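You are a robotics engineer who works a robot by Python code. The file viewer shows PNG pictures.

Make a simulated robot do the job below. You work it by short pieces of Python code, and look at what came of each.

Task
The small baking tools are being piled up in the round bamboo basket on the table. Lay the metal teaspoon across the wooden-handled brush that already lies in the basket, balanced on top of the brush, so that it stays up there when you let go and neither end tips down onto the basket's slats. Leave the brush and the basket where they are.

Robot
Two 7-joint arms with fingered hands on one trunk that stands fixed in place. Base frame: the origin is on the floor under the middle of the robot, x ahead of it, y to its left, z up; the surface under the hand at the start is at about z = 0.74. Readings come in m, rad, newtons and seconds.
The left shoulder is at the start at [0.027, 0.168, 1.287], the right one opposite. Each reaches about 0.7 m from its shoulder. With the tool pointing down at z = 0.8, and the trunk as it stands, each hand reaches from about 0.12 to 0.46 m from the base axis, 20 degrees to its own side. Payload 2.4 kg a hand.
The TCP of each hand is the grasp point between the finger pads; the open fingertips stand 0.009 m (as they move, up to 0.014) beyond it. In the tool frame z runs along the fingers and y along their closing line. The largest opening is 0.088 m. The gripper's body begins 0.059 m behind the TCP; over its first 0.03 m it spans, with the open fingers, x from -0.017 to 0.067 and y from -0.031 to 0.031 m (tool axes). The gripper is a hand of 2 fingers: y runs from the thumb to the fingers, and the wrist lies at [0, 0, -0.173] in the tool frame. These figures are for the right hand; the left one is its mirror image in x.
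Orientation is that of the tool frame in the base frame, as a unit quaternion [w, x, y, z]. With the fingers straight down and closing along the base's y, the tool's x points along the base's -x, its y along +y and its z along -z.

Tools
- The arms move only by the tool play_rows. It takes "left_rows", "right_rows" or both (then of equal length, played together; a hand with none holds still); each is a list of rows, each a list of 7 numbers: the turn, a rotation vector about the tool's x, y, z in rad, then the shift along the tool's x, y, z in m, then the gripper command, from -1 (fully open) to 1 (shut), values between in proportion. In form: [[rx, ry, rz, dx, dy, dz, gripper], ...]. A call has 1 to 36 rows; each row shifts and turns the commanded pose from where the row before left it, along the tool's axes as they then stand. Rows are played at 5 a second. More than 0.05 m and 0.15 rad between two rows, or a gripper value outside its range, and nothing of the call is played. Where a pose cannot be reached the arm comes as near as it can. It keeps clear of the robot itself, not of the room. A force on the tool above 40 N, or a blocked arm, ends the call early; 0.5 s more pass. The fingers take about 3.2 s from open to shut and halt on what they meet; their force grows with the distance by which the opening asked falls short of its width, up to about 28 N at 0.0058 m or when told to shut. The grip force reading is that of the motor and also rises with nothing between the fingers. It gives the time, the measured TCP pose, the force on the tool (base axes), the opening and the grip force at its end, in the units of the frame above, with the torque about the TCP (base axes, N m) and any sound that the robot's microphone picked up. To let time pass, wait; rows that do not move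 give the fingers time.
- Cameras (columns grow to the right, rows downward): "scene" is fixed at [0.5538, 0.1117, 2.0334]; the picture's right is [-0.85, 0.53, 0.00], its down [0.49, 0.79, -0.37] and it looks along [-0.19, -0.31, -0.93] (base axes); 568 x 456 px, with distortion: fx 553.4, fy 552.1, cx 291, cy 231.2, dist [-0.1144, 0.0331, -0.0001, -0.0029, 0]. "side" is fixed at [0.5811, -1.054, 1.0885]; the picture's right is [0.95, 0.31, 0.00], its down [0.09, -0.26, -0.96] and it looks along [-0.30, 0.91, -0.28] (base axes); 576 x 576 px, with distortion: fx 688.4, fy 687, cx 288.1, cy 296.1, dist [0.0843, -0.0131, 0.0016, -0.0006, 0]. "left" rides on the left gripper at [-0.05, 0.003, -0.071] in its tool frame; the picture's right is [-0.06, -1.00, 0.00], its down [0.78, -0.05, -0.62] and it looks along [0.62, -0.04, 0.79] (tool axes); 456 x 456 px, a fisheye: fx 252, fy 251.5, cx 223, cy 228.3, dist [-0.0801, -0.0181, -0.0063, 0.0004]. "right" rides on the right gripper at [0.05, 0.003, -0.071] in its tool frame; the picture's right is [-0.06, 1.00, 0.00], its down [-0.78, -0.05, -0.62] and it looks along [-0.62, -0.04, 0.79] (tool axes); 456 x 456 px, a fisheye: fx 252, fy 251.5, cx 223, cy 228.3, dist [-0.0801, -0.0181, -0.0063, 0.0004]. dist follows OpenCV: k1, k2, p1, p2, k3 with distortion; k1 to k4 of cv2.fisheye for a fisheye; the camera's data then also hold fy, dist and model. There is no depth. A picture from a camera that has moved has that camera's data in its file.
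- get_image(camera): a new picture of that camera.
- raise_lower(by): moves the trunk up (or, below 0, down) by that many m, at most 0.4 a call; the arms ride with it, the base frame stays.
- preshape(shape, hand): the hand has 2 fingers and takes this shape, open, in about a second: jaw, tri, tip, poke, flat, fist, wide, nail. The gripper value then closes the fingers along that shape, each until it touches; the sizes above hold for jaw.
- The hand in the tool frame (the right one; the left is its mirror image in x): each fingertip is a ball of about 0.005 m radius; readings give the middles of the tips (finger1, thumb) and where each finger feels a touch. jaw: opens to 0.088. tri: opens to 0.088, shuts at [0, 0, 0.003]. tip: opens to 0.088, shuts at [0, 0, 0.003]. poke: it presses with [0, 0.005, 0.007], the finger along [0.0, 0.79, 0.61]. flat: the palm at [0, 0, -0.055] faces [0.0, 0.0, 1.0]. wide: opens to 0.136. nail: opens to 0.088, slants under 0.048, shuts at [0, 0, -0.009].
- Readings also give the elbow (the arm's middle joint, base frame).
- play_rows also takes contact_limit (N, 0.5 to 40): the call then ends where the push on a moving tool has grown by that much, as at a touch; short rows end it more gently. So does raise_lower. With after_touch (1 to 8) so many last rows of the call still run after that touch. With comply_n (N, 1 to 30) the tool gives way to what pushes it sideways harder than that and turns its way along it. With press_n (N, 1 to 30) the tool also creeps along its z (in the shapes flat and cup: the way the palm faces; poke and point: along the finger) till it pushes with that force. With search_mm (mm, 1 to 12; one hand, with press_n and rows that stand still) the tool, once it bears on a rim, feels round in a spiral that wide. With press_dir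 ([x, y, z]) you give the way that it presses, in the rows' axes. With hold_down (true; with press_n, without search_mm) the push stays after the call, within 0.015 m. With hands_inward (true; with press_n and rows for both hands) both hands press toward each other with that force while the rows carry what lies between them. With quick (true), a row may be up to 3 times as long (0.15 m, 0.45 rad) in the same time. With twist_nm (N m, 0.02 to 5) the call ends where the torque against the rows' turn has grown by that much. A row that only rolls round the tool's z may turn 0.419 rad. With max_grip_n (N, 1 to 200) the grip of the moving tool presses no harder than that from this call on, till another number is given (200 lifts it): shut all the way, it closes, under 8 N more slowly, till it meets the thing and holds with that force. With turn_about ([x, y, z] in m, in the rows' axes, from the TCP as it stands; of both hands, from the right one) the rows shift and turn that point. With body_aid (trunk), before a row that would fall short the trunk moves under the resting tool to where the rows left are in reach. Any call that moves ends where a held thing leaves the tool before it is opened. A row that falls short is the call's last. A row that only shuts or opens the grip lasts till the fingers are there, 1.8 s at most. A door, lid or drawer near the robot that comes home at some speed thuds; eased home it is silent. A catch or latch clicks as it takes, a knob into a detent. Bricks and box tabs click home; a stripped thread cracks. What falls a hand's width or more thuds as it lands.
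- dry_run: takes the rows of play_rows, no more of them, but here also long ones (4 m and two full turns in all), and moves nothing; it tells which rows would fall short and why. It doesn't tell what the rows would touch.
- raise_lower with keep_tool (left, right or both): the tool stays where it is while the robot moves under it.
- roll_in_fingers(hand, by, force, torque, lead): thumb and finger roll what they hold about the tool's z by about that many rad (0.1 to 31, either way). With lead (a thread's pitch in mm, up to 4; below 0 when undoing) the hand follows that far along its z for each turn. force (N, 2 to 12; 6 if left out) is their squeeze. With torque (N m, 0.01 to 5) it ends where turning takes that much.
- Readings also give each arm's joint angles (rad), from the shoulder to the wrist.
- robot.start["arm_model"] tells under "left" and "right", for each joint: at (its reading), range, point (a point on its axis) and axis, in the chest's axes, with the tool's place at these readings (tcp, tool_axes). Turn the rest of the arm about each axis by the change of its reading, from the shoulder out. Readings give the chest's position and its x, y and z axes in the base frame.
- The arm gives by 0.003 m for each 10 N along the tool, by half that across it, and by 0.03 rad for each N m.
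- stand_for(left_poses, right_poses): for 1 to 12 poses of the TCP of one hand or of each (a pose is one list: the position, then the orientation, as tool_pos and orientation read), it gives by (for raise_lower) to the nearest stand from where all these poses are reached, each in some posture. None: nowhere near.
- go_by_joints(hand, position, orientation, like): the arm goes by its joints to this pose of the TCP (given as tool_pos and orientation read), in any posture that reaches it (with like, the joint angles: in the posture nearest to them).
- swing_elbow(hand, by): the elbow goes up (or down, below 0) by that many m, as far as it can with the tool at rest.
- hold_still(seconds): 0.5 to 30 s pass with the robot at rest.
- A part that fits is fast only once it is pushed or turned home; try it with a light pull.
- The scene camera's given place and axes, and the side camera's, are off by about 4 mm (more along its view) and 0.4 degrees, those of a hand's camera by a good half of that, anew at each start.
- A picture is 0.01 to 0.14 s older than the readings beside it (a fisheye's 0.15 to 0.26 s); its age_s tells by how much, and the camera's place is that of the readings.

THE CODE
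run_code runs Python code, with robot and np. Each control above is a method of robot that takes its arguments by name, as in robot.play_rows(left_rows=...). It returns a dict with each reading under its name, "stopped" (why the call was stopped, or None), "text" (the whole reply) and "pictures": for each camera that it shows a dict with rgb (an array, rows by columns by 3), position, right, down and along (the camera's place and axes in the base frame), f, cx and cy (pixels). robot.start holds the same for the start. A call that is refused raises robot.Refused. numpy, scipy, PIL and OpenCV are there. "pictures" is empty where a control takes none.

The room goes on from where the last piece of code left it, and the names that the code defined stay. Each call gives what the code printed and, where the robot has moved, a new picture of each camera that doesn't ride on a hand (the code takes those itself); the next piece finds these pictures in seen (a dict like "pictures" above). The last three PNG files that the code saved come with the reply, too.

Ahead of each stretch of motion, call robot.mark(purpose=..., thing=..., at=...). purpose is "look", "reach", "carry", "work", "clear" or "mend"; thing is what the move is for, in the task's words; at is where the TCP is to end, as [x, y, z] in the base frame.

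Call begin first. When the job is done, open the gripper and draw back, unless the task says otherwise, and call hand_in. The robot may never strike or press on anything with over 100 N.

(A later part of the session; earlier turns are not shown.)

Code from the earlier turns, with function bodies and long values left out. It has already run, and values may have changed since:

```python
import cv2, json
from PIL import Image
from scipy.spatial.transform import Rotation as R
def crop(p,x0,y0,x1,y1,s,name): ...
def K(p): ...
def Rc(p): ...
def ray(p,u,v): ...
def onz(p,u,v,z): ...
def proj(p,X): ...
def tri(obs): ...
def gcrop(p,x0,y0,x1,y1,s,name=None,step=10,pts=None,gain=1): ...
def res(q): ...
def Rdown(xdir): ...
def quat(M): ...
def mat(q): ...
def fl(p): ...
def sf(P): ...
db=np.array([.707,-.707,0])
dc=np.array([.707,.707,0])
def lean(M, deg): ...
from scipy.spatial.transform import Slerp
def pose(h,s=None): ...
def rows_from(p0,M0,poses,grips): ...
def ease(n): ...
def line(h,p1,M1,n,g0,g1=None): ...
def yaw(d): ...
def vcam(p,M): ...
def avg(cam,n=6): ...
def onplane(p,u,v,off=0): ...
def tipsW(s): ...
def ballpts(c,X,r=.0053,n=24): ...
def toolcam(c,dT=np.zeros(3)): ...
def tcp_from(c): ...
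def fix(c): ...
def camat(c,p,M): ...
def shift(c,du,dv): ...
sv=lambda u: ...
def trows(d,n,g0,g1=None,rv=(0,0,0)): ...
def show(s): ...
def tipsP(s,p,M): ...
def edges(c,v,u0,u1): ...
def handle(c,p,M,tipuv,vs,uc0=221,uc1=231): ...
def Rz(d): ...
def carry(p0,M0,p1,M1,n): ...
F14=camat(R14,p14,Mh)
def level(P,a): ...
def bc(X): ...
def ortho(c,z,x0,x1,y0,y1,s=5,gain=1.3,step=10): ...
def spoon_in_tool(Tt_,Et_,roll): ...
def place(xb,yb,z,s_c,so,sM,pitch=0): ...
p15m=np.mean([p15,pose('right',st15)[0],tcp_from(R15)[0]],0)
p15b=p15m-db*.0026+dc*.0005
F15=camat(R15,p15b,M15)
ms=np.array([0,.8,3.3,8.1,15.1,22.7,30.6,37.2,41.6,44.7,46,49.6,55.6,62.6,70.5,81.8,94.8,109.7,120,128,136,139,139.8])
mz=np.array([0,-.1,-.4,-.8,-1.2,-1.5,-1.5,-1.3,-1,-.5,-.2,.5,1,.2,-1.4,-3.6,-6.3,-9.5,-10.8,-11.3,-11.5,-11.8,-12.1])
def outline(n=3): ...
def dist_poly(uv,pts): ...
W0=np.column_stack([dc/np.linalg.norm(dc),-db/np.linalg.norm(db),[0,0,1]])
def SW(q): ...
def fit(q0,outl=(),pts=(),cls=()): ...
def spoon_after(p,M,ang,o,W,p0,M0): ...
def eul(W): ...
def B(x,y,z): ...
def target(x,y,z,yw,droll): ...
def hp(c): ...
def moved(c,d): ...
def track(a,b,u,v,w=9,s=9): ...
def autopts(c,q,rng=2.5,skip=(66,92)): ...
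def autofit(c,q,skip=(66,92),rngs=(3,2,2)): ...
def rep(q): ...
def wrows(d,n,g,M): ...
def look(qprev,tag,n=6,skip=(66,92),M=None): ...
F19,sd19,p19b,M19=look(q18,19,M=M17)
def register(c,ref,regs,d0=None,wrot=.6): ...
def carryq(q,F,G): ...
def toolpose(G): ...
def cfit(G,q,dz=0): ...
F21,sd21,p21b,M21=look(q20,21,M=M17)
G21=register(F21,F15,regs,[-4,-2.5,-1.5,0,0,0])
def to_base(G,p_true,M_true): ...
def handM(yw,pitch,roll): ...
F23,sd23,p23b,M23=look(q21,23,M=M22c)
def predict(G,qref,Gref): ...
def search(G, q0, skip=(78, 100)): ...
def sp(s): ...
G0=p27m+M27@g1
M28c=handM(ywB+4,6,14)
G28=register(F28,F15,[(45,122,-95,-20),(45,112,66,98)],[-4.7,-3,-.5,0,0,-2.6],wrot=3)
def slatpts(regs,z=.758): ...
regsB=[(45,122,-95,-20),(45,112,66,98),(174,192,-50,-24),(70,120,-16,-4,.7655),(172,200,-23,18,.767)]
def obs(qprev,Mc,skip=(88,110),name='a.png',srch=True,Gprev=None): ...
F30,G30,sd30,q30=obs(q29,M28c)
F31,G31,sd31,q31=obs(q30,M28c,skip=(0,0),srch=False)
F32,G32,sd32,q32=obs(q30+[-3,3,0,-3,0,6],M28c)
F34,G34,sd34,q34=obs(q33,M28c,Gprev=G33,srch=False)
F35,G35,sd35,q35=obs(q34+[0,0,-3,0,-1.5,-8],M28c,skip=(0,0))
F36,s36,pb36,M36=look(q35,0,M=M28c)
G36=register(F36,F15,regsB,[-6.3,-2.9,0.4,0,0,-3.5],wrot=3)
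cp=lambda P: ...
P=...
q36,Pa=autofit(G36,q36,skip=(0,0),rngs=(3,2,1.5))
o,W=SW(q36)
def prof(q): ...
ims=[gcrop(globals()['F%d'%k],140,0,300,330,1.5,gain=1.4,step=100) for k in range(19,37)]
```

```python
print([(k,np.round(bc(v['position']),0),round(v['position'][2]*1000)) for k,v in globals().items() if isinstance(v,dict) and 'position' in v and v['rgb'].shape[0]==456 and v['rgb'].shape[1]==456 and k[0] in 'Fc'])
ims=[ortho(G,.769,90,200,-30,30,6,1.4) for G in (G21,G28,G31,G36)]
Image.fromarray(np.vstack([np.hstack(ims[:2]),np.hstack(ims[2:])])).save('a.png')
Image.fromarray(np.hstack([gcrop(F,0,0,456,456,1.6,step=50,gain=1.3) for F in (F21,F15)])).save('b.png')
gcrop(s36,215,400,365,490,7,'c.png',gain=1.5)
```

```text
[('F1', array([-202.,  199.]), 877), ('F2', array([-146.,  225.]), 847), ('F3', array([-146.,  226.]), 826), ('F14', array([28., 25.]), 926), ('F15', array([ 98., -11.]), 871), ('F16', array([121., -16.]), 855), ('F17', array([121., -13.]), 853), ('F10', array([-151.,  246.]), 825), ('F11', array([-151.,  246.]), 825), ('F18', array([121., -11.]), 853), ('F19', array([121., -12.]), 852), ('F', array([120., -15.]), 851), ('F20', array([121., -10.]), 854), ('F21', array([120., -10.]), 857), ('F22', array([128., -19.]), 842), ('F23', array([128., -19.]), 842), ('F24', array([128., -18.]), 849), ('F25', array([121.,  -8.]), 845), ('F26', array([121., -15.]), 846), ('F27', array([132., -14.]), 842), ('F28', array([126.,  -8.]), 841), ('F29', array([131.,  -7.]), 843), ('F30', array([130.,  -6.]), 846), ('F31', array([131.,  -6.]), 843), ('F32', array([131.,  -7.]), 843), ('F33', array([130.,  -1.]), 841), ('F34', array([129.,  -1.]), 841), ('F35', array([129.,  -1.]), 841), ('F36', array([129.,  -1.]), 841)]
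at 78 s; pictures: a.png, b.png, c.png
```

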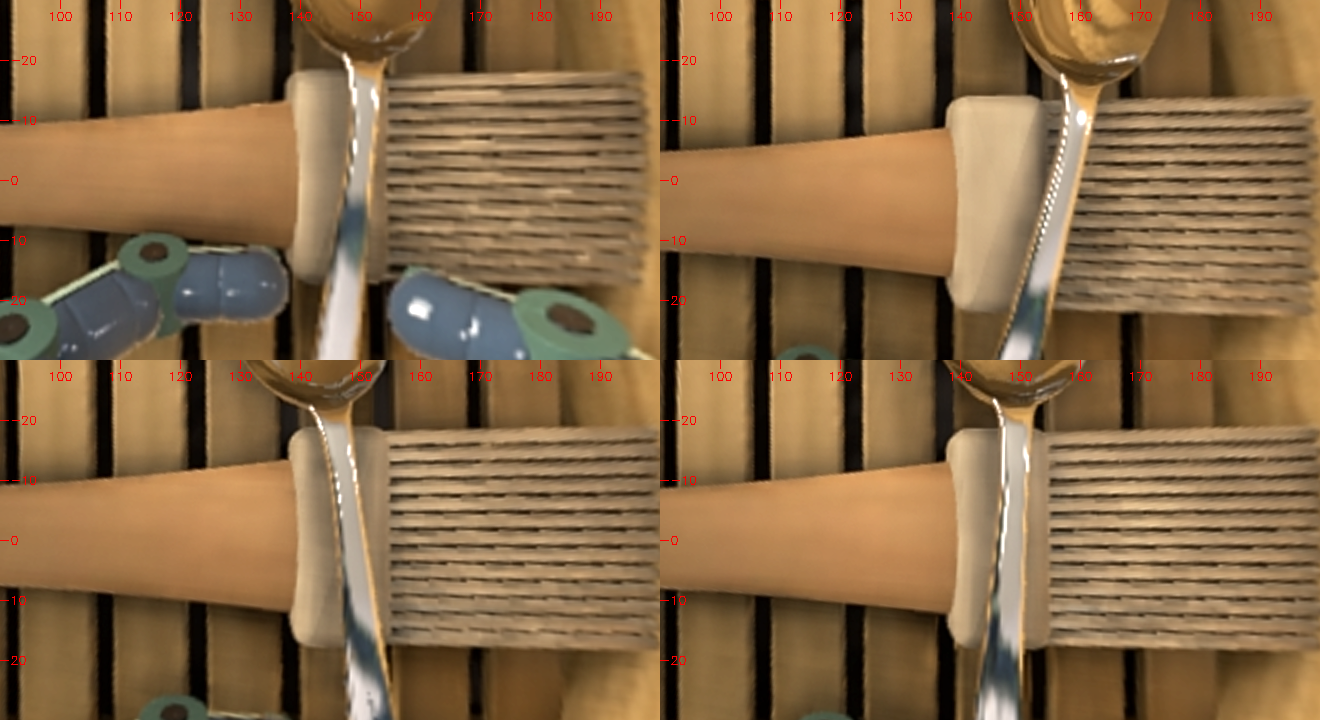

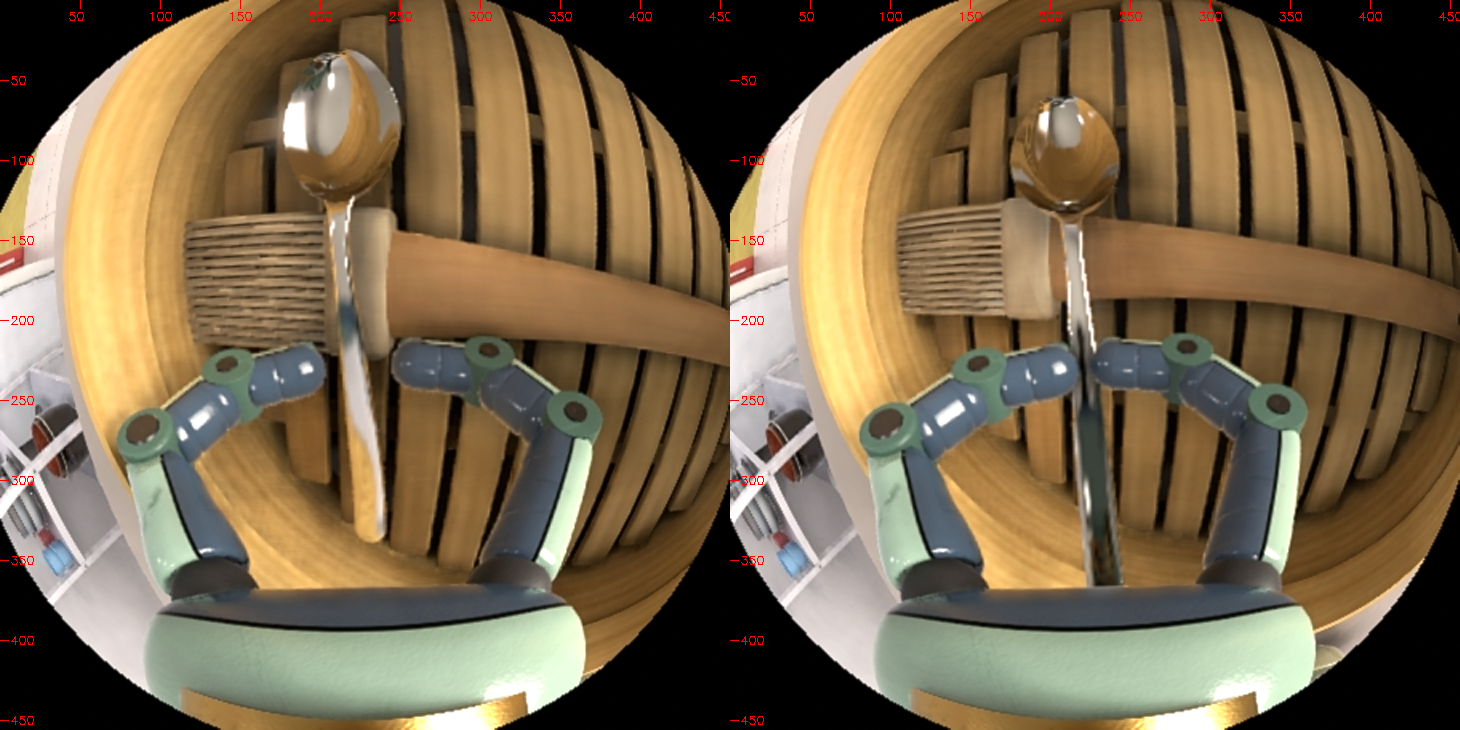

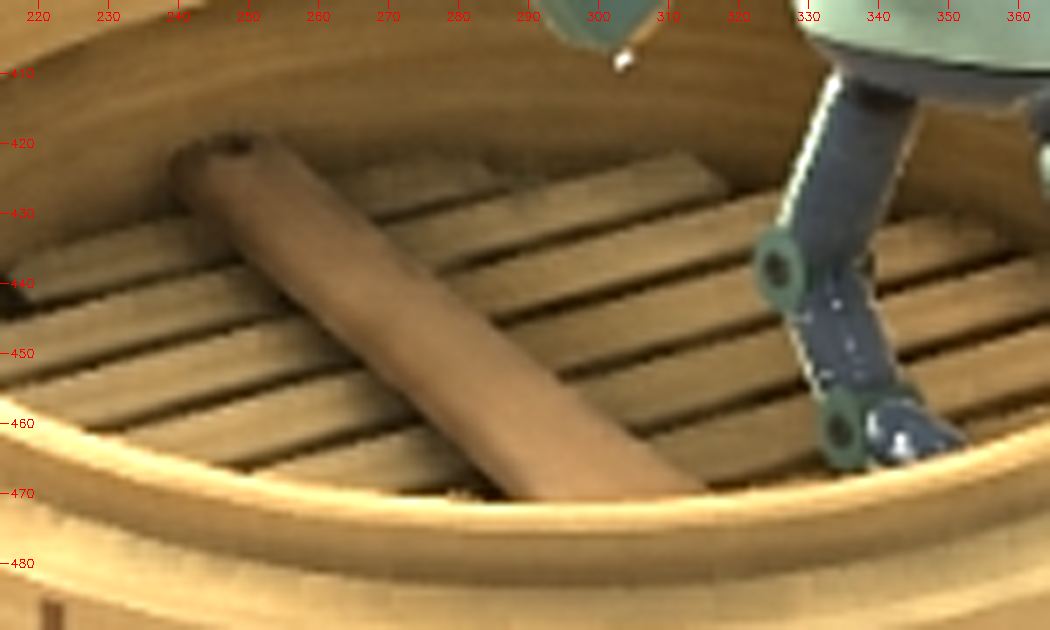

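```python
import linecache
ks=sorted([k for k in linecache.cache if k.startswith('code') and k[4:].isdigit()],key=lambda k:int(k[4:]))
print(ks)
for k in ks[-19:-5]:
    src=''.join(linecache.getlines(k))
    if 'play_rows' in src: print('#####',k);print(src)
for k in (29,31,32,33,34,36):
    G=globals()['G%d'%k];q=globals()['q%d'%k];p,M=toolpose(G);o,W=SW(q)
    S=np.arange(80,120,.25);T=np.array([M.T@(o+W@sp(s)-p) for s in S]);i=np.argmin(abs(T[:,0]));print(k,S[i],(T[i]*1000).round(1))
```

```text
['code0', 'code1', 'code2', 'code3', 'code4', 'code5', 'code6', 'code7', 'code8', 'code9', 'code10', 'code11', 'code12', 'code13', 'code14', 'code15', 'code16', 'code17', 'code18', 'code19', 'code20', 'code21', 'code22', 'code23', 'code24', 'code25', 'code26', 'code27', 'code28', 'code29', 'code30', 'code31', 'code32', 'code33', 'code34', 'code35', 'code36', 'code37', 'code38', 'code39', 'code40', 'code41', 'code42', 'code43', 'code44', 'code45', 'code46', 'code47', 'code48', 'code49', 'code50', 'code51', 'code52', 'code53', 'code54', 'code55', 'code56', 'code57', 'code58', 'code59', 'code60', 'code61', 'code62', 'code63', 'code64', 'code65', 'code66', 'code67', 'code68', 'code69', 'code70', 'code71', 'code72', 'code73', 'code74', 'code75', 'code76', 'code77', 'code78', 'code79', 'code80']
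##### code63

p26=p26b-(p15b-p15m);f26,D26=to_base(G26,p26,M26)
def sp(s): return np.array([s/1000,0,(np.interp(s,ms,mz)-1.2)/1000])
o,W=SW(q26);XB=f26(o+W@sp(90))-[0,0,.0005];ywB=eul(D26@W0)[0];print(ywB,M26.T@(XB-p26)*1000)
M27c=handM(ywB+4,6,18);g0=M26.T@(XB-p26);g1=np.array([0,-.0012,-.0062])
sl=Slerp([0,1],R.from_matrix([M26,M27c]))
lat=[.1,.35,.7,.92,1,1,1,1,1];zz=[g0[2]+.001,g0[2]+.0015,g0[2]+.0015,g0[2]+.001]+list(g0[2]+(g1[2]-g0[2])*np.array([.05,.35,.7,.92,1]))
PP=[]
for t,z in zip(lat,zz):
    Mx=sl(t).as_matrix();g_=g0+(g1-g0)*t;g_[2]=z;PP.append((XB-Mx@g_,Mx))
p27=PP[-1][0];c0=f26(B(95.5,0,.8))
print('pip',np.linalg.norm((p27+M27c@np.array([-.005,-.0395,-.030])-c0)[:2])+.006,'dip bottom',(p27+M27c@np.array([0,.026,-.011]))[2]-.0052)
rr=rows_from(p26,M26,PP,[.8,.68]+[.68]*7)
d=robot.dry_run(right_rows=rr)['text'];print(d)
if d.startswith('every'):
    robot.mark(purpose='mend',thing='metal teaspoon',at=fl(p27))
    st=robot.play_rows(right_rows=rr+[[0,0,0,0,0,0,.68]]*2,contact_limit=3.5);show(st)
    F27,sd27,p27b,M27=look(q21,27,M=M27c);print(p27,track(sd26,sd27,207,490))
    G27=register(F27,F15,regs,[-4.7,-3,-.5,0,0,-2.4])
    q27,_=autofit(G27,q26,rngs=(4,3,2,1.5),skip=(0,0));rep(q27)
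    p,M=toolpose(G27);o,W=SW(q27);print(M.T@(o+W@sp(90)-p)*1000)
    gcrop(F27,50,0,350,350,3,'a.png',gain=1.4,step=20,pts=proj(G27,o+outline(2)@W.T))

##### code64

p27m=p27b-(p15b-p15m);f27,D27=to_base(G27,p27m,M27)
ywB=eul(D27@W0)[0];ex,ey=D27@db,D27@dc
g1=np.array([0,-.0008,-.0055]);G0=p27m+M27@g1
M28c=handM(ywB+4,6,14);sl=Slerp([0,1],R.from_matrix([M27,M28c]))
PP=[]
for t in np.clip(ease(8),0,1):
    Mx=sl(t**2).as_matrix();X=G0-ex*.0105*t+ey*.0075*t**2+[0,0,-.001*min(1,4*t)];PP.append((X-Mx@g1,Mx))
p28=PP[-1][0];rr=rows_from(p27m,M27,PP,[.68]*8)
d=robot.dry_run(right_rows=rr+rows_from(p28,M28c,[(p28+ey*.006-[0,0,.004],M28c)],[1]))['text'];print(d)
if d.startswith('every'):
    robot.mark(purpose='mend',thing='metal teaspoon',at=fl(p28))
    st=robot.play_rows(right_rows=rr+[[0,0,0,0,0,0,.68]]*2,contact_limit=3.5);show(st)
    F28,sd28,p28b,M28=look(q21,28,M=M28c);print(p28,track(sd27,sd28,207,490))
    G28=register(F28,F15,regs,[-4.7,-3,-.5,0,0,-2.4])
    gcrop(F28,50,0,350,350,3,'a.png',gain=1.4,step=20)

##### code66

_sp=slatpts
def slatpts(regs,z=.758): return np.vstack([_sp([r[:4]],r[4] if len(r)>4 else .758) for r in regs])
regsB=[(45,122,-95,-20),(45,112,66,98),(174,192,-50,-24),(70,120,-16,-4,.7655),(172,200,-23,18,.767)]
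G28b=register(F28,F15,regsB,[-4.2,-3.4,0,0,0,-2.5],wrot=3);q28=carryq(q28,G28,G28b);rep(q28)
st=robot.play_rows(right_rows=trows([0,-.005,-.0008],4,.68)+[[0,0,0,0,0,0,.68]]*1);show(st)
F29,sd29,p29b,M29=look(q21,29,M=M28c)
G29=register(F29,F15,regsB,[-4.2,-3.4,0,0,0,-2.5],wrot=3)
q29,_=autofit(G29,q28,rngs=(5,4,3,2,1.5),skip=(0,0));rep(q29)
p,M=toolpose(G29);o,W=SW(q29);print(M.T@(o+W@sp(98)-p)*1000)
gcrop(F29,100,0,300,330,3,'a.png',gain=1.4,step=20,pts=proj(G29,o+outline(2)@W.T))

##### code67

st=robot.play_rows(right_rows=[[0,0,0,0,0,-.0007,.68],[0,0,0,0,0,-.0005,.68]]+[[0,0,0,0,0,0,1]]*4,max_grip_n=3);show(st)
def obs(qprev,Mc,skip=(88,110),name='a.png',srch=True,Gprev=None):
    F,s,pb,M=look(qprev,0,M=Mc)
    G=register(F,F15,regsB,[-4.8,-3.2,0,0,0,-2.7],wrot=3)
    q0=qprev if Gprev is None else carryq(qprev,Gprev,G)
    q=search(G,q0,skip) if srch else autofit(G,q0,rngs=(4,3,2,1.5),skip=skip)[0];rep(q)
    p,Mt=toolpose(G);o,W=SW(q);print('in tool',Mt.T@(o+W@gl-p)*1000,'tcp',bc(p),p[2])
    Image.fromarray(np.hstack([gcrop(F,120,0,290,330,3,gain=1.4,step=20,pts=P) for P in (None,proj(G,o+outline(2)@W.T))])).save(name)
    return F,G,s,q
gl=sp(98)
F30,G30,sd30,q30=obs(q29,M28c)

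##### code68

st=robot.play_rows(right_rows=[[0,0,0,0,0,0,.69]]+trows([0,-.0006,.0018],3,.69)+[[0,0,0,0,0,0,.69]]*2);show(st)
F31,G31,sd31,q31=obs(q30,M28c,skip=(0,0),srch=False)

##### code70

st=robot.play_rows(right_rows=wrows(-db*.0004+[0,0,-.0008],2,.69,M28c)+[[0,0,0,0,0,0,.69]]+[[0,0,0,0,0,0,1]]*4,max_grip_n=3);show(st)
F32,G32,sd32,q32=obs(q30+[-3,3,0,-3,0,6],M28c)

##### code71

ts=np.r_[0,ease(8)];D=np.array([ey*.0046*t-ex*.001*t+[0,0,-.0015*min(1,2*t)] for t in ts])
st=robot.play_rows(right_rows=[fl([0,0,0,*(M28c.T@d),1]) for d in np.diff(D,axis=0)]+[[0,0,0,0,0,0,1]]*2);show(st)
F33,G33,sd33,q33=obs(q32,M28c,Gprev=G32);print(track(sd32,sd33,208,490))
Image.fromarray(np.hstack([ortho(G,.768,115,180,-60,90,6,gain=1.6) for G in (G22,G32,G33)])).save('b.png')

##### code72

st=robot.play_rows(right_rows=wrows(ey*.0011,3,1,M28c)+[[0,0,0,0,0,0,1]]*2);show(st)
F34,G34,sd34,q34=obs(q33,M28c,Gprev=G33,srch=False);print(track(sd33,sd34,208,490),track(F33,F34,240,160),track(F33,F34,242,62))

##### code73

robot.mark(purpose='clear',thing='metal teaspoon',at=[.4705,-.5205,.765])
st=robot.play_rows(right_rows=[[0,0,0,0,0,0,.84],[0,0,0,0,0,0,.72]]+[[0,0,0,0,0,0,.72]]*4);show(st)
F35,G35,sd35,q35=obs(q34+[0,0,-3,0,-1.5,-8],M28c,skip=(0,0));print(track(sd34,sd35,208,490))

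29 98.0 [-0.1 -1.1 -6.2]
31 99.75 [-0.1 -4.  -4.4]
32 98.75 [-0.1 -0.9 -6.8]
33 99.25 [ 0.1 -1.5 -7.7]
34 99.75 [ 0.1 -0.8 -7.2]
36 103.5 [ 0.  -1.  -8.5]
at 78 s; pictures: none, as the robot has not moved
```

```python
p36=pb36-(p15b-p15m);f36,D36=to_base(G36,p36,M36);ywB=eul(D36@W0)[0];ex,ey=D36@db,D36@dc
print('ywB',ywB,p36,R.from_matrix(handM(0,0,0).T@M36).as_euler('ZYX',degrees=True))
gs=np.array([0,-.001,-.007])
def plan(yw,roll,pitch=6,xe=145.5,L=57,z=.7705):
    a=np.radians(yw);X=f36(B(xe-L*np.sin(a),-18.7+L*np.cos(a),z));M=handM(ywB+yw,pitch,roll);return X-M@gs,M
for yw,ro,pi in [(20,6,6),(20,10,6),(20,14,6),(20,6,0),(20,6,12),(14,8,6),(25,6,6)]:
    p1,M1=plan(yw,ro,pi);sl=Slerp([0,1],R.from_matrix([M36,M1]))
    PP=[(p36+(p1-p36)*t,sl(t).as_matrix()) for t in np.linspace(.1,1,10)]
    print(yw,ro,pi,p1.round(4),robot.dry_run(right_rows=rows_from(p36,M36,PP,[1]*10))['text'][:600],'\n')
print(robot.start['arm_model']['right'])
```

```text
ywB 2.0273929675138587 [ 0.4703 -0.5204  0.7646] [-5.6     6.3416 14.034 ]
20 6 6 [ 0.454  -0.5096  0.763 ] every row is in reach
right fingertips at the last pose, as now bent (base frame): [[0.444, -0.504, 0.77], [0.465, -0.512, 0.773]] 

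20 10 6 [ 0.4544 -0.5098  0.763 ] every row is in reach
right fingertips at the last pose, as now bent (base frame): [[0.443, -0.504, 0.769], [0.464, -0.512, 0.774]] 

20 14 6 [ 0.4549 -0.51    0.7631] every row is in reach
right fingertips at the last pose, as now bent (base frame): [[0.444, -0.504, 0.768], [0.464, -0.512, 0.775]] 

20 6 0 [ 0.4543 -0.5089  0.763 ] every row is in reach
right fingertips at the last pose, as now bent (base frame): [[0.443, -0.503, 0.77], [0.464, -0.512, 0.773]] 

20 6 12 [ 0.4537 -0.5103  0.7631] every row is in reach
right fingertips at the last pose, as now bent (base frame): [[0.444, -0.504, 0.77], [0.465, -0.512, 0.773]] 

14 8 6 [ 0.4595 -0.5123  0.763 ] every row is in reach
right fingertips at the last pose, as now bent (base frame): [[0.45, -0.505, 0.77], [0.47, -0.516, 0.774]] 

25 6 6 [ 0.4494 -0.5079  0.763 ] every row is in reach
right fingertips at the last pose, as now bent (base frame): [[0.439, -0.503, 0.77], [0.46, -0.51, 0.773]] 

{'at': [0.04625, 1.2891, -0.47944, 2.51764, 1.03777, -1.54863, -0.54699], 'range': [[-1.15192, 2.96706], [-0.40143, 2.56563], [-2.56563, 2.56563], [0.03491, 2.51327], [-2.86234, 2.86234], [-2.00713, 2.00713], [-3.00197, 3.00197]], 'point': [[0.0166, -0.1019, 0.0005], [0.0166, -0.166, 0.0006], [0.0177, -0.244, -0.0219], [0.0452, -0.4223, -0.0851], [0.1071, -0.3667, -0.0992], [0.1953, -0.2216, -0.1007], [0.1969, -0.2218, -0.1557]], 'axis': [[0.0, -1.0, 0.0014], [-0.9988, 0.0, -0.0489], [0.0136, -0.961, -0.2763], [0.4191, -0.2454, 0.8741], [0.5194, 0.8545, -0.0091], [0.8543, -0.5191, 0.026], [0.029, -0.0023, -0.9996]], 'slides': [False, False, False, False, False, False, False], 'tcp': [0.2003, -0.222, -0.2737], 'tool_axes': [[-0.9996, -0.0012, -0.029], [-0.0011, 1.0, -0.0023], [0.029, -0.0023, -0.9996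]]}
at 78 s; pictures: scene, side
```

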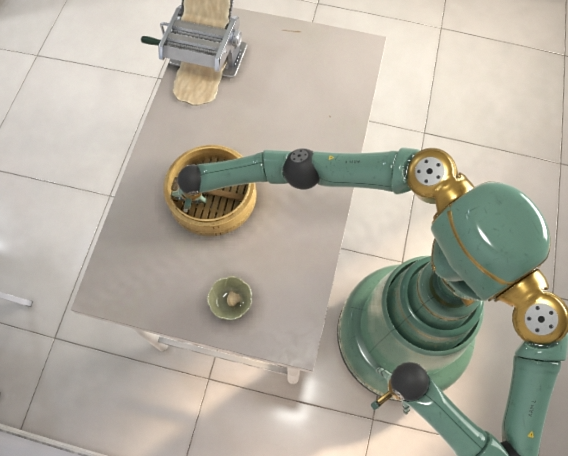

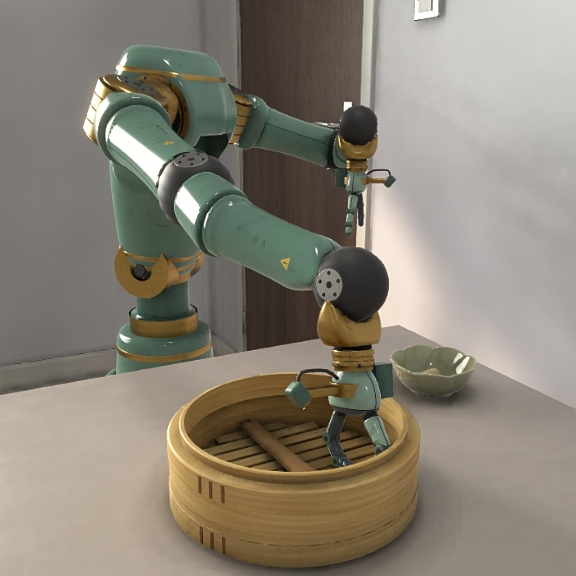

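```python
pT,MT=plan(20,6)
robot.mark(purpose='mend',thing='metal teaspoon',at=fl(pT))
st=robot.play_rows(right_rows=wrows(-ex*.0003+[0,0,.0007],2,.72,M28c)+[[0,0,0,0,0,0,1]]*4,max_grip_n=3);show(st)
gl=sp(103.5)
d0=[-6.37,-2.89,.46,0,0,-3.54]
def obs2(qprev,Mc,skip=(93,114),Gprev=None,srch=True,name='a.png'):
    F,s,pb,M=look(qprev,0,M=Mc);p_=pb-(p15b-p15m)
    G=register(F,F15,regsB,d0,wrot=3)
    q0=qprev if Gprev is None else carryq(qprev,Gprev,G)
    q=search(G,q0,skip) if srch else autofit(G,q0,rngs=(5,4,3,2,1.5),skip=skip)[0];rep(q);print(prof(q))
    p,Mt=toolpose(G);o,W=SW(q);tip=p+Mt@np.array([0,0,-.009]);print('in tool',(Mt.T@(o+W@gl-p)*1000).round(1),'tip',np.round(bc(tip),1),round(tip[2]*1000,1))
    Image.fromarray(np.hstack([gcrop(F,120,0,310,330,3,gain=1.4,step=20,pts=P) for P in (None,proj(G,o+outline(2)@W.T))])).save(name)
    return F,G,s,q,p_,M
F37,G37,sd37,q37,p37,M37=obs2(q36,M28c);print(track(s36,sd37,210,490))
```

```text
time_s: 80.1
right_tool_pos: [0.4705, -0.5203, 0.7646]
right_orientation: [-0.001, -0.43, 0.893, -0.136]
right_contact_force: [0.2, -0.3, 0.1]
right_mean force: [-0.25, 0.06, 0.0]
right_torque: [-0.01, -0.02, -0.02]
right_gripper_width: 0.0
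right_grip_force: 3.4
right_shape: nail
right_fingertips: [[0.0, 0.0034, -0.0082], [0.0002, -0.0038, -0.0089]]
right_joint angles: [1.246, 0.81, -1.028, 0.414, 1.075, -1.169, -2.864]
right_elbow: [0.2391, -0.3473, 0.9888]
right joints allow a turn about the tool's z of: [5.934, -0.175]
trunk travel left (down, up): [-0.294, 0.556]
chest position: [0.0331, -0.0012, 1.0669]
chest axes: [[0.9926, 0.0001, -0.1215], [0.0, 1.0, 0.0007], [0.1215, -0.0007, 0.9926]]
reg [-6.58 -3.14 -0.15 -0.14  0.   -2.81] 1.14
auto [ 390.27 -595.93  776.37   -0.92   -6.19   23.7 ] 67 med 0.35
s0 (145.5 -66.0 z776.4)  s25 (145.3 -41.0 z777.7)  s45 (146.0 -21.2 z780.8)  s77 (145.7 10.8 z782.2)  s125 (143.0 59.4 z779.7)
x146 y-18:s48.3 z781.8 | y0:s66.3 z783.0 | y17:s83.1 z781.8 | z25 777.7 z125 779.7  yaw -0.9 pitch -6.2 roll 23.7
in tool [  0.8  -2.1 -14.6] tip [142.7  37.9] 773.0
(array([0.01, 0.05]), np.float32(1.0))
at 80 s; pictures: scene, side, a.png
```

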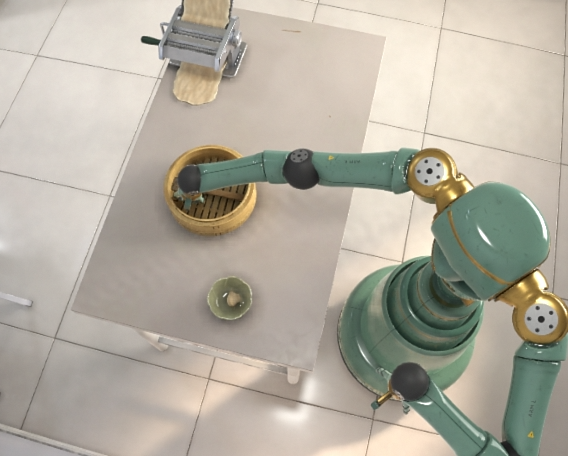

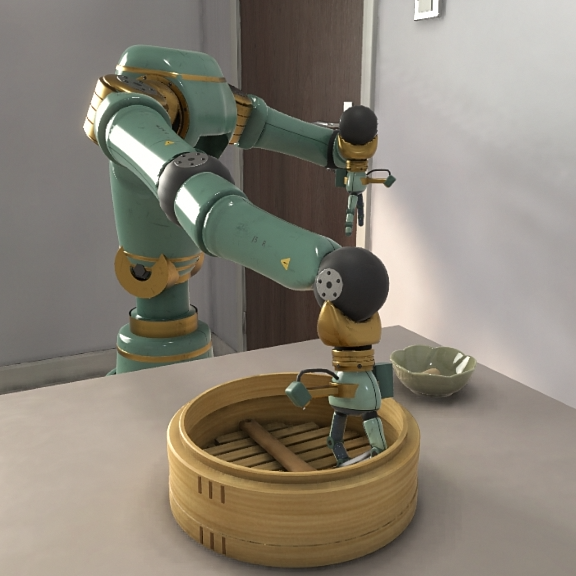

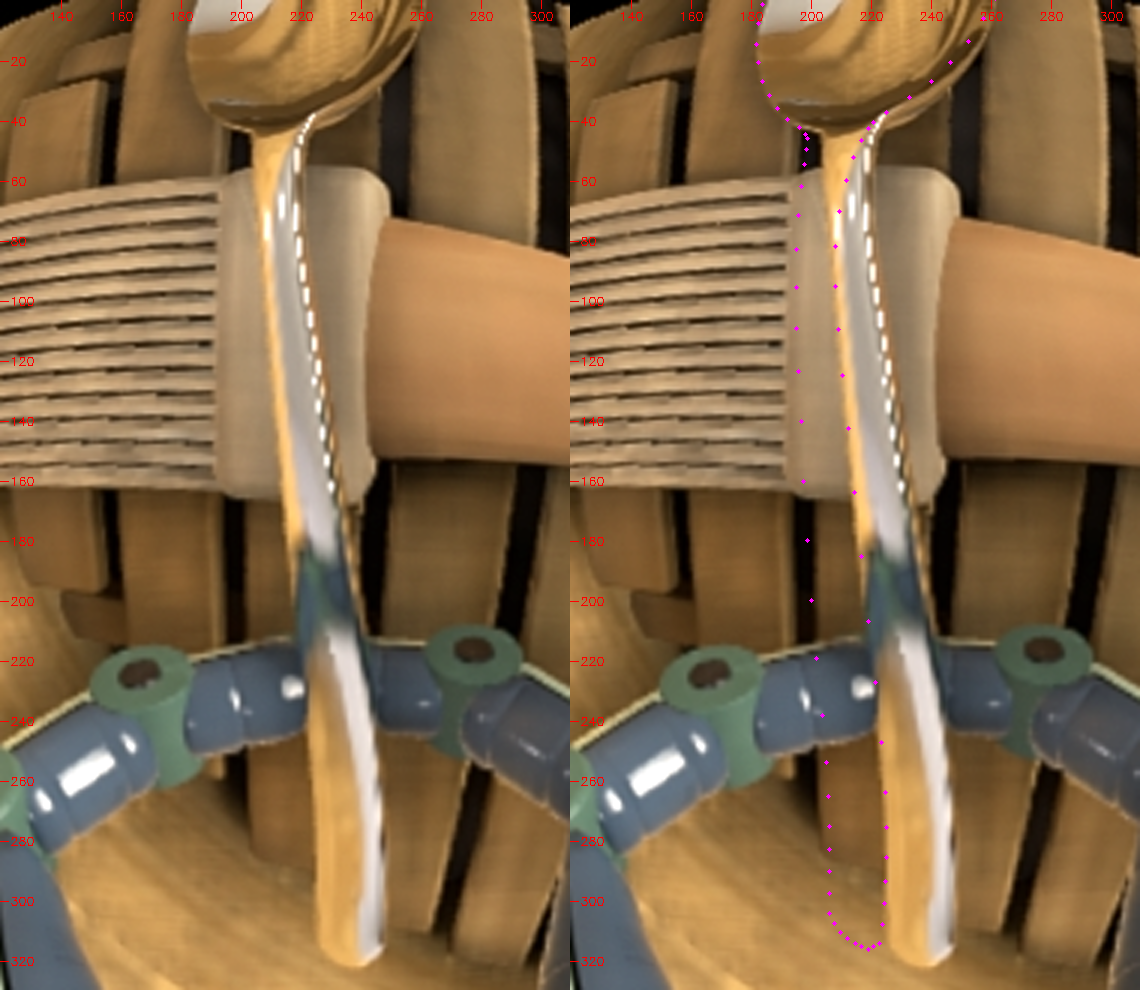

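```python
cp=lambda P:[(120+x/3-.5,y/3-.5) for x,y in P]
P=cp([(194,5),(188,45),(192,85),(210,115),(235,130),(251,137),(320,114),(360,85),(390,48),(405,10),(255,200),(263,300),(272,400),(282,500),(293,600),(304,700),(313,800),(318,900),(320,940),(355,966),(335,962),(375,958),(383,900),(380,800),(367,700),(350,600),(332,500),(317,400),(305,300),(298,200)])
q37=fit(q36+[0,0,0,3,-4,20],[(G37,P)]);rep(q37);print(prof(q37))
o,W=SW(q37);p,Mt=toolpose(G37);print(Mt.T@(o+W@gl-p)*1000)
for q in (q36,q37):
    o_,W_=SW(q);X=o_+W_@np.array([.021,0,.005]);print('bowl roll centre',bc(X))
Image.fromarray(np.hstack([gcrop(F37,140,0,290,330,3,gain=1.4,step=20,pts=PP) for PP in (None,proj(G37,o+outline(2)@W.T))])).save('a.png')
gcrop(sd37,320,425,400,480,10,'b.png',gain=1.4)
```

```text
fit [ 394.77 -601.02  762.56    6.31  -13.61   18.57] rms 0.75
s0 (152.3 -66.4 z762.6)  s25 (149.1 -42.0 z767.1)  s45 (147.3 -22.9 z772.8)  s77 (143.1 8.5 z778.2)  s125 (135.1 56.4 z781.7)
x145 y-18:s50.2 z774.9 | y0:s68.6 z777.8 | y17:s85.5 z778.7 | z25 767.1 z125 781.7  yaw 6.3 pitch -13.6 roll 18.6
[  2.853    3.5115 -14.9972]
bowl roll centre [148.517  -45.4642]
bowl roll centre [151.7373 -47.0491]
at 80 s; pictures: a.png, b.png
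```

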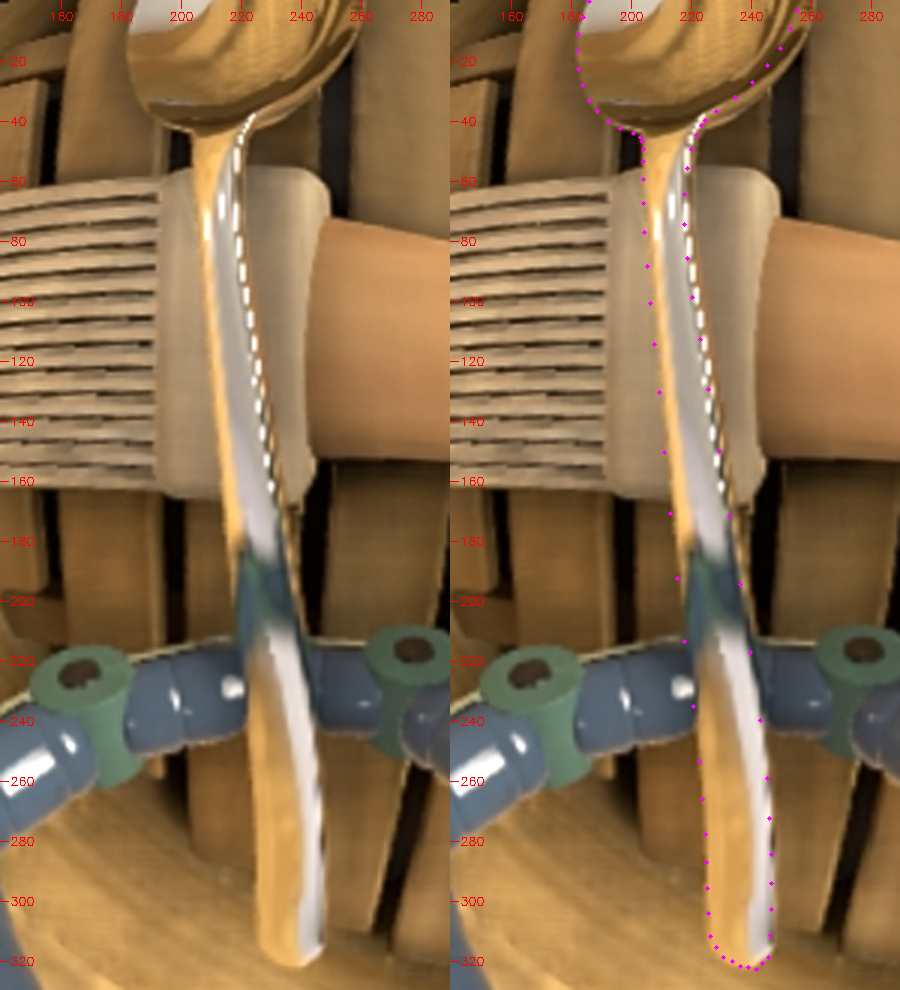

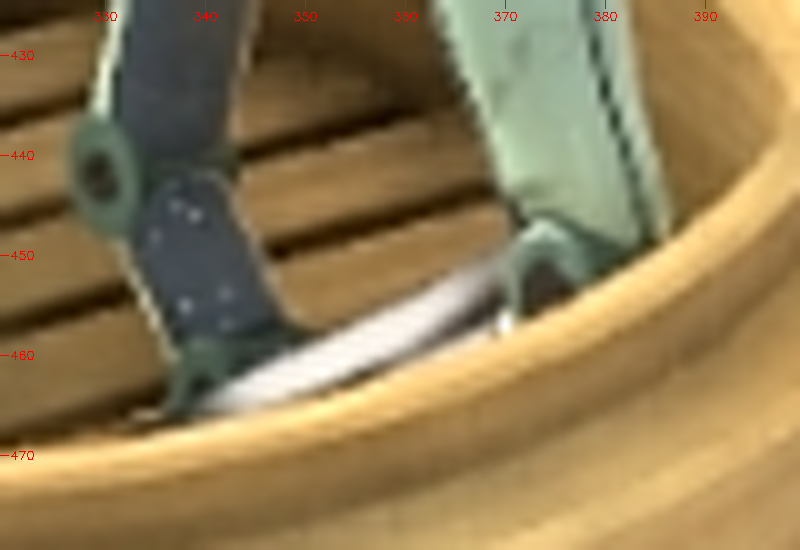

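```python
f37,D37=to_base(G37,p37,M37)
o,W=SW(q37);p,Mt=toolpose(G37);gl=sp(106.3);gt=Mt.T@(o+W@gl-p);X0=o+W@gl;print(gt*1000,bc(X0),X0[2])
piv=f37(B(149.5,-44,.77));Xb=p37+M37@gt
M38c=handM(ywB+15.5,6,6);sl=Slerp([0,1],R.from_matrix([M37,M38c]))
PP=[]
for t in np.clip(ease(10),0,1):
    X=piv+R.from_euler('z',9*t,degrees=True).apply(Xb-piv)+[0,0,-.0015*t];Mx=sl(t).as_matrix();PP.append((X-Mx@gt,Mx))
c0=f37(B(95.5,0,.8))
print([round(np.linalg.norm((p_+M_@np.array([-.003,-.0439,-.0307])-c0)[:2])*1000,1) for p_,M_ in [(p37,M37)]+PP])
rr=rows_from(p37,M37,PP,[1]*10);p38c=PP[-1][0]
d=robot.dry_run(right_rows=rr+wrows([0,0,-.008],2,1,M38c))['text'];print(d)
if d.startswith('every'):
    robot.mark(purpose='mend',thing='metal teaspoon',at=fl(p38c))
    st=robot.play_rows(right_rows=rr+[[0,0,0,0,0,0,1]]*2);show(st);print(p38c)
    o2=B(149.5,-44,.77)+R.from_euler('z',9,degrees=True).apply(o-B(149.5,-44,.77))
    F38,G38,sd38,q38,p38,M38=obs2(np.r_[o2*1000,q37[3]+9,q37[4]+1,10],M38c,skip=(0,0),srch=False);print(track(sd37,sd38,210,490))
    gcrop(sd38,300,420,400,480,9,'b.png',gain=1.4)
```

```text
[  0.0374   3.7064 -15.4828] [137.5196  38.1351] 0.7783863364142158
[np.float64(96.3), np.float64(96.1), np.float64(95.6), np.float64(94.9), np.float64(94.0), np.float64(92.9), np.float64(91.9), np.float64(90.9), np.float64(90.0), np.float64(89.4), np.float64(89.2)]
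every row is in reach
right fingertips at the last pose, as now bent (base frame): [[0.455, -0.508, 0.763], [0.461, -0.511, 0.764]]
time_s: 80.7
right_tool_pos: [0.4692, -0.5183, 0.7637]
right_orientation: [0.0, -0.434, 0.891, -0.134]
right_contact_force: [-0.9, 0.4, -0.9]
right_torque: [-0.01, 0.01, 0.0]
right_gripper_width: 0.0
right_grip_force: 3.3
right_shape: nail
right_fingertips: [[0.0, 0.0034, -0.0082], [0.0002, -0.0038, -0.0089]]
right_joint angles: [1.232, 0.827, -1.026, 0.452, 1.079, -1.175, -2.854]
right_elbow: [0.2336, -0.3536, 0.988]
right joints allow a turn about the tool's z of: [5.934, -0.175]
trunk travel left (down, up): [-0.294, 0.556]
chest position: [0.033, -0.0012, 1.0669]
chest axes: [[0.9926, 0.0001, -0.1214], [0.0, 1.0, 0.0008], [0.1214, -0.0008, 0.9926]]
stopped in row 2 (right hand): the held thing left the tool; the commanded pose is now the measured one
[ 0.4584 -0.5117  0.7621]
reg [ -8.26  -1.21   1.7   -0.02   0.04 -12.58] 1.11
auto [ 395.98 -598.84  780.49   12.73  -11.93   28.65] 56 med 0.36
s0 (151.6 -64.0 z780.5)  s25 (145.4 -40.0 z784.4)  s45 (141.7 -21.0 z789.4)  s77 (133.6 9.7 z794.1)  s125 (119.0 56.1 z796.8)
x137 y-18:s48.2 z790.7 | y0:s67.0 z793.7 | y17:s84.6 z794.4 | z25 784.4 z125 796.8  yaw 12.7 pitch -11.9 roll 28.6
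in tool [  0.3  16.1 -31.3] tip [143.4  37.8] 774.8
(array([0.  , 0.05]), np.float32(1.0))
at 82 s; pictures: scene, side, a.png, b.png
```

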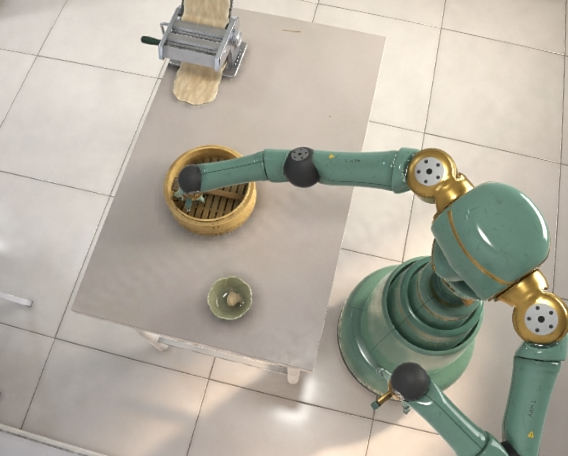

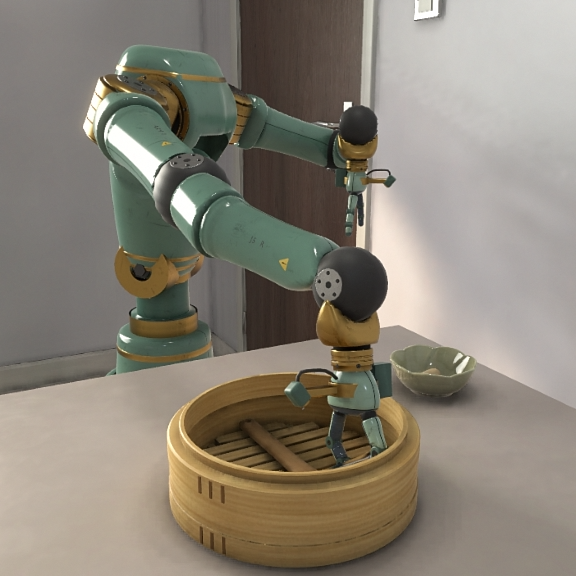

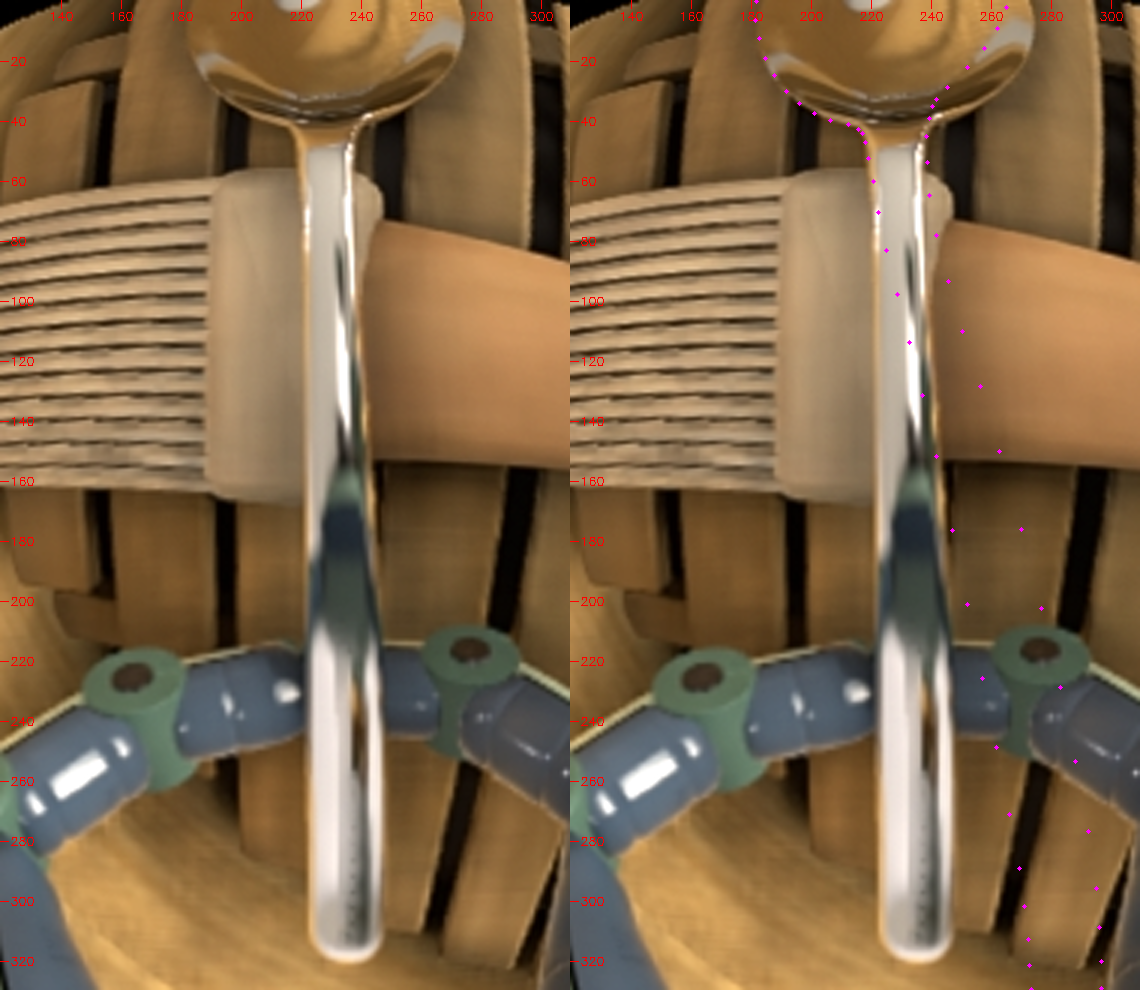

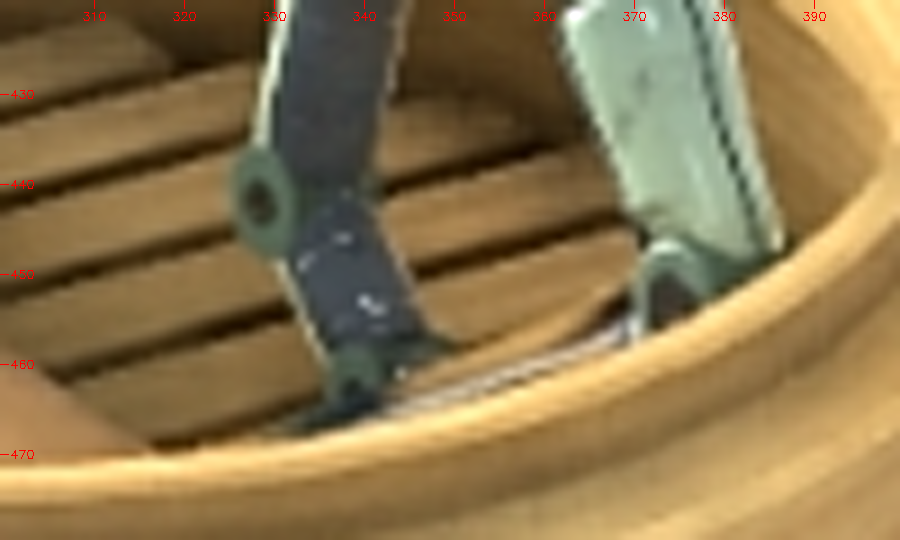

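```python
F38,sd38,pb,M38=look(q37,0,M=None);p38=pb-(p15b-p15m)
G38=register(F38,F15,regsB,d0,wrot=3)
P=cp([(187,5),(188,40),(200,75),(230,102),(265,118),(293,124),(378,116),(415,102),(445,80),(461,50),(464,15),(301,180),(355,180),(302,300),(358,300),(304,400),(367,400),(306,500),(375,500),(306,600),(380,600),(306,700),(382,700),(308,800),(383,800),(309,900),(383,900),(346,962),(320,954),(372,954)])
q38=fit(q36+[-3,3,0,0,-4,-5],[(G38,P)]);rep(q38);print(prof(q38))
q38,_=autofit(G38,q38,skip=(0,0),rngs=(3,2,1.5));rep(q38);print(prof(q38))
o,W=SW(q38);p,Mt=toolpose(G38);print(Mt.T@(o+W@gl-p)*1000);tip=p+Mt@np.array([0,0,-.009]);print(bc(tip),tip[2])
Image.fromarray(np.hstack([gcrop(F38,140,0,290,330,3,gain=1.4,step=20,pts=PP) for PP in (None,proj(G38,o+outline(2)@W.T))])).save('a.png')
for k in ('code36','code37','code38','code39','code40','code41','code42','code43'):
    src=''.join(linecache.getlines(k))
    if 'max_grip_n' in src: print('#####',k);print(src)
```

```text
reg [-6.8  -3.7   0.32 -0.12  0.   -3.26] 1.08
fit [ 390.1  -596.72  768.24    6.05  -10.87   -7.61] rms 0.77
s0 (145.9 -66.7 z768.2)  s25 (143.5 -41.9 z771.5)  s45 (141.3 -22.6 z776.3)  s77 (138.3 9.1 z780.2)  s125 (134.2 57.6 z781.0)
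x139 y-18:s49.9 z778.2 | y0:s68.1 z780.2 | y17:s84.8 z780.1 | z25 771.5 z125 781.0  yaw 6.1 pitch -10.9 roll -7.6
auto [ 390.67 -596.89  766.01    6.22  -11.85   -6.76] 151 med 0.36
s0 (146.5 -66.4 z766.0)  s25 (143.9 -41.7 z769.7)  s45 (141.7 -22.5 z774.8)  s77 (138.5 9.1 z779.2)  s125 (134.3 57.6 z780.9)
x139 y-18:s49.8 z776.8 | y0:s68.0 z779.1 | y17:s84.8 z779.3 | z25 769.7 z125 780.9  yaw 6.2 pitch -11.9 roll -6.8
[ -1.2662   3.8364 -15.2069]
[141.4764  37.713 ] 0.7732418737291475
at 82 s; pictures: a.png
```

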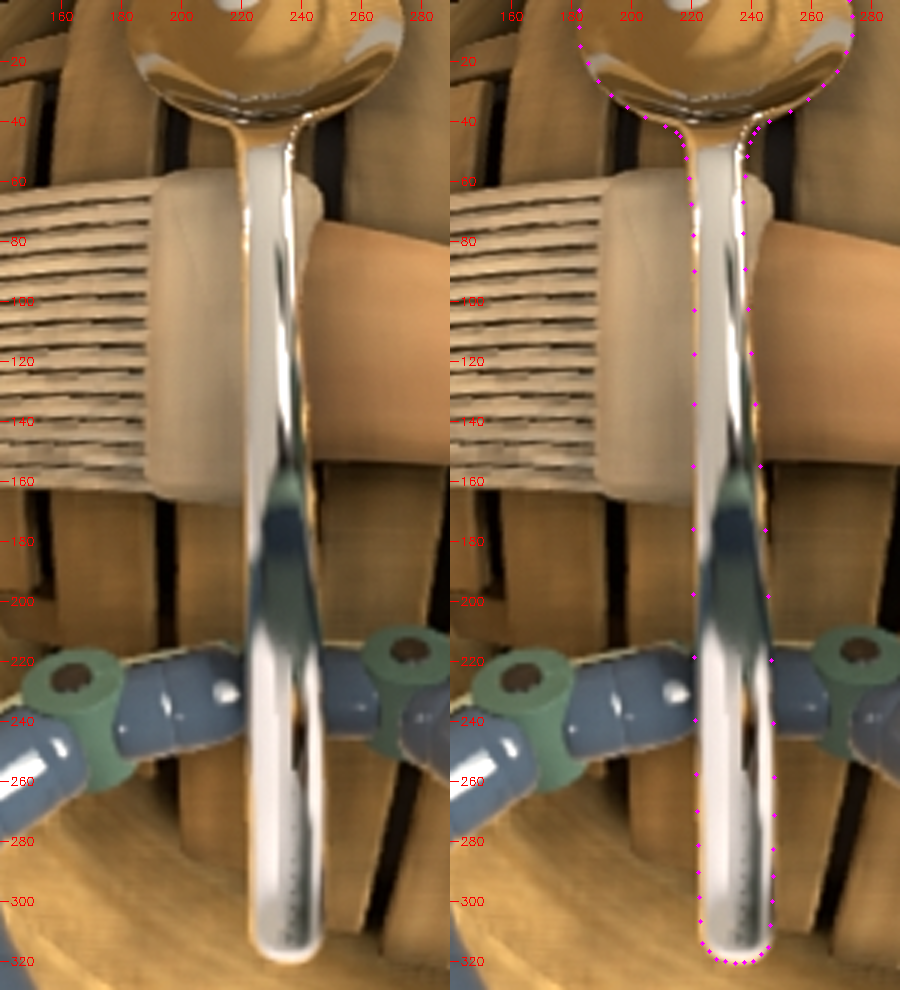

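```python
f38,D38=to_base(G38,p38,M38);ywB=eul(D38@W0)[0];ex,ey=D38@db,D38@dc;c0=f38(B(95.5,0,.8));print(ywB)
gs=np.array([0,-.0005,-.0064])
def kn(p_,M_): return round(np.linalg.norm((p_+M_@np.array([-.003,-.0439,-.0307])-c0)[:2])*1000,1)
print('now',kn(p38,M38))
for ro in (12,10,8,6,4,2):
    M1=handM(ywB+6,4,ro);p1=f38(B(137,31,.773))-M1@gs
    sl=Slerp([0,1],R.from_matrix([M38,M1]));PP=[(p38+(p1-p38)*t,sl(t).as_matrix()) for t in np.linspace(.2,1,5)]
    print(ro,kn(p1,M1),robot.dry_run(right_rows=rows_from(p38,M38,PP,[1]*5))['text'][:260].replace('\n',' | '))
    print('   ',robot.stand_for(right_poses=[fl(list(p1)+list(quat(M1)))])['text'][:200])
Image.fromarray(np.vstack([np.hstack([gcrop(F,170,195,280,265,6,gain=1.7,step=20) for F in FF]) for FF in ((F19,F23),(F32,F34),(F30,F36))])).save('a.png')
```

```text
1.8689161784480075
now 95.3
12 87.8 every row is in reach | right fingertips at the last pose, as now bent (base frame): [[0.457, -0.516, 0.773], [0.463, -0.52, 0.776]]
    by: -0.2
10 88.9 every row is in reach | right fingertips at the last pose, as now bent (base frame): [[0.457, -0.516, 0.774], [0.464, -0.52, 0.776]]
    by: -0.2
8 89.8 every row is in reach | right fingertips at the last pose, as now bent (base frame): [[0.457, -0.516, 0.774], [0.464, -0.52, 0.776]]
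    by: -0.2
6 90.8 every row is in reach | right fingertips at the last pose, as now bent (base frame): [[0.457, -0.516, 0.774], [0.464, -0.521, 0.775]]
    by: -0.2
4 91.6 every row is in reach | right fingertips at the last pose, as now bent (base frame): [[0.458, -0.516, 0.774], [0.464, -0.521, 0.775]]
    by: None
2 92.5 every row is in reach | right fingertips at the last pose, as now bent (base frame): [[0.458, -0.516, 0.774], [0.464, -0.521, 0.775]]
    by: None
at 82 s; pictures: scene, side, a.png
```

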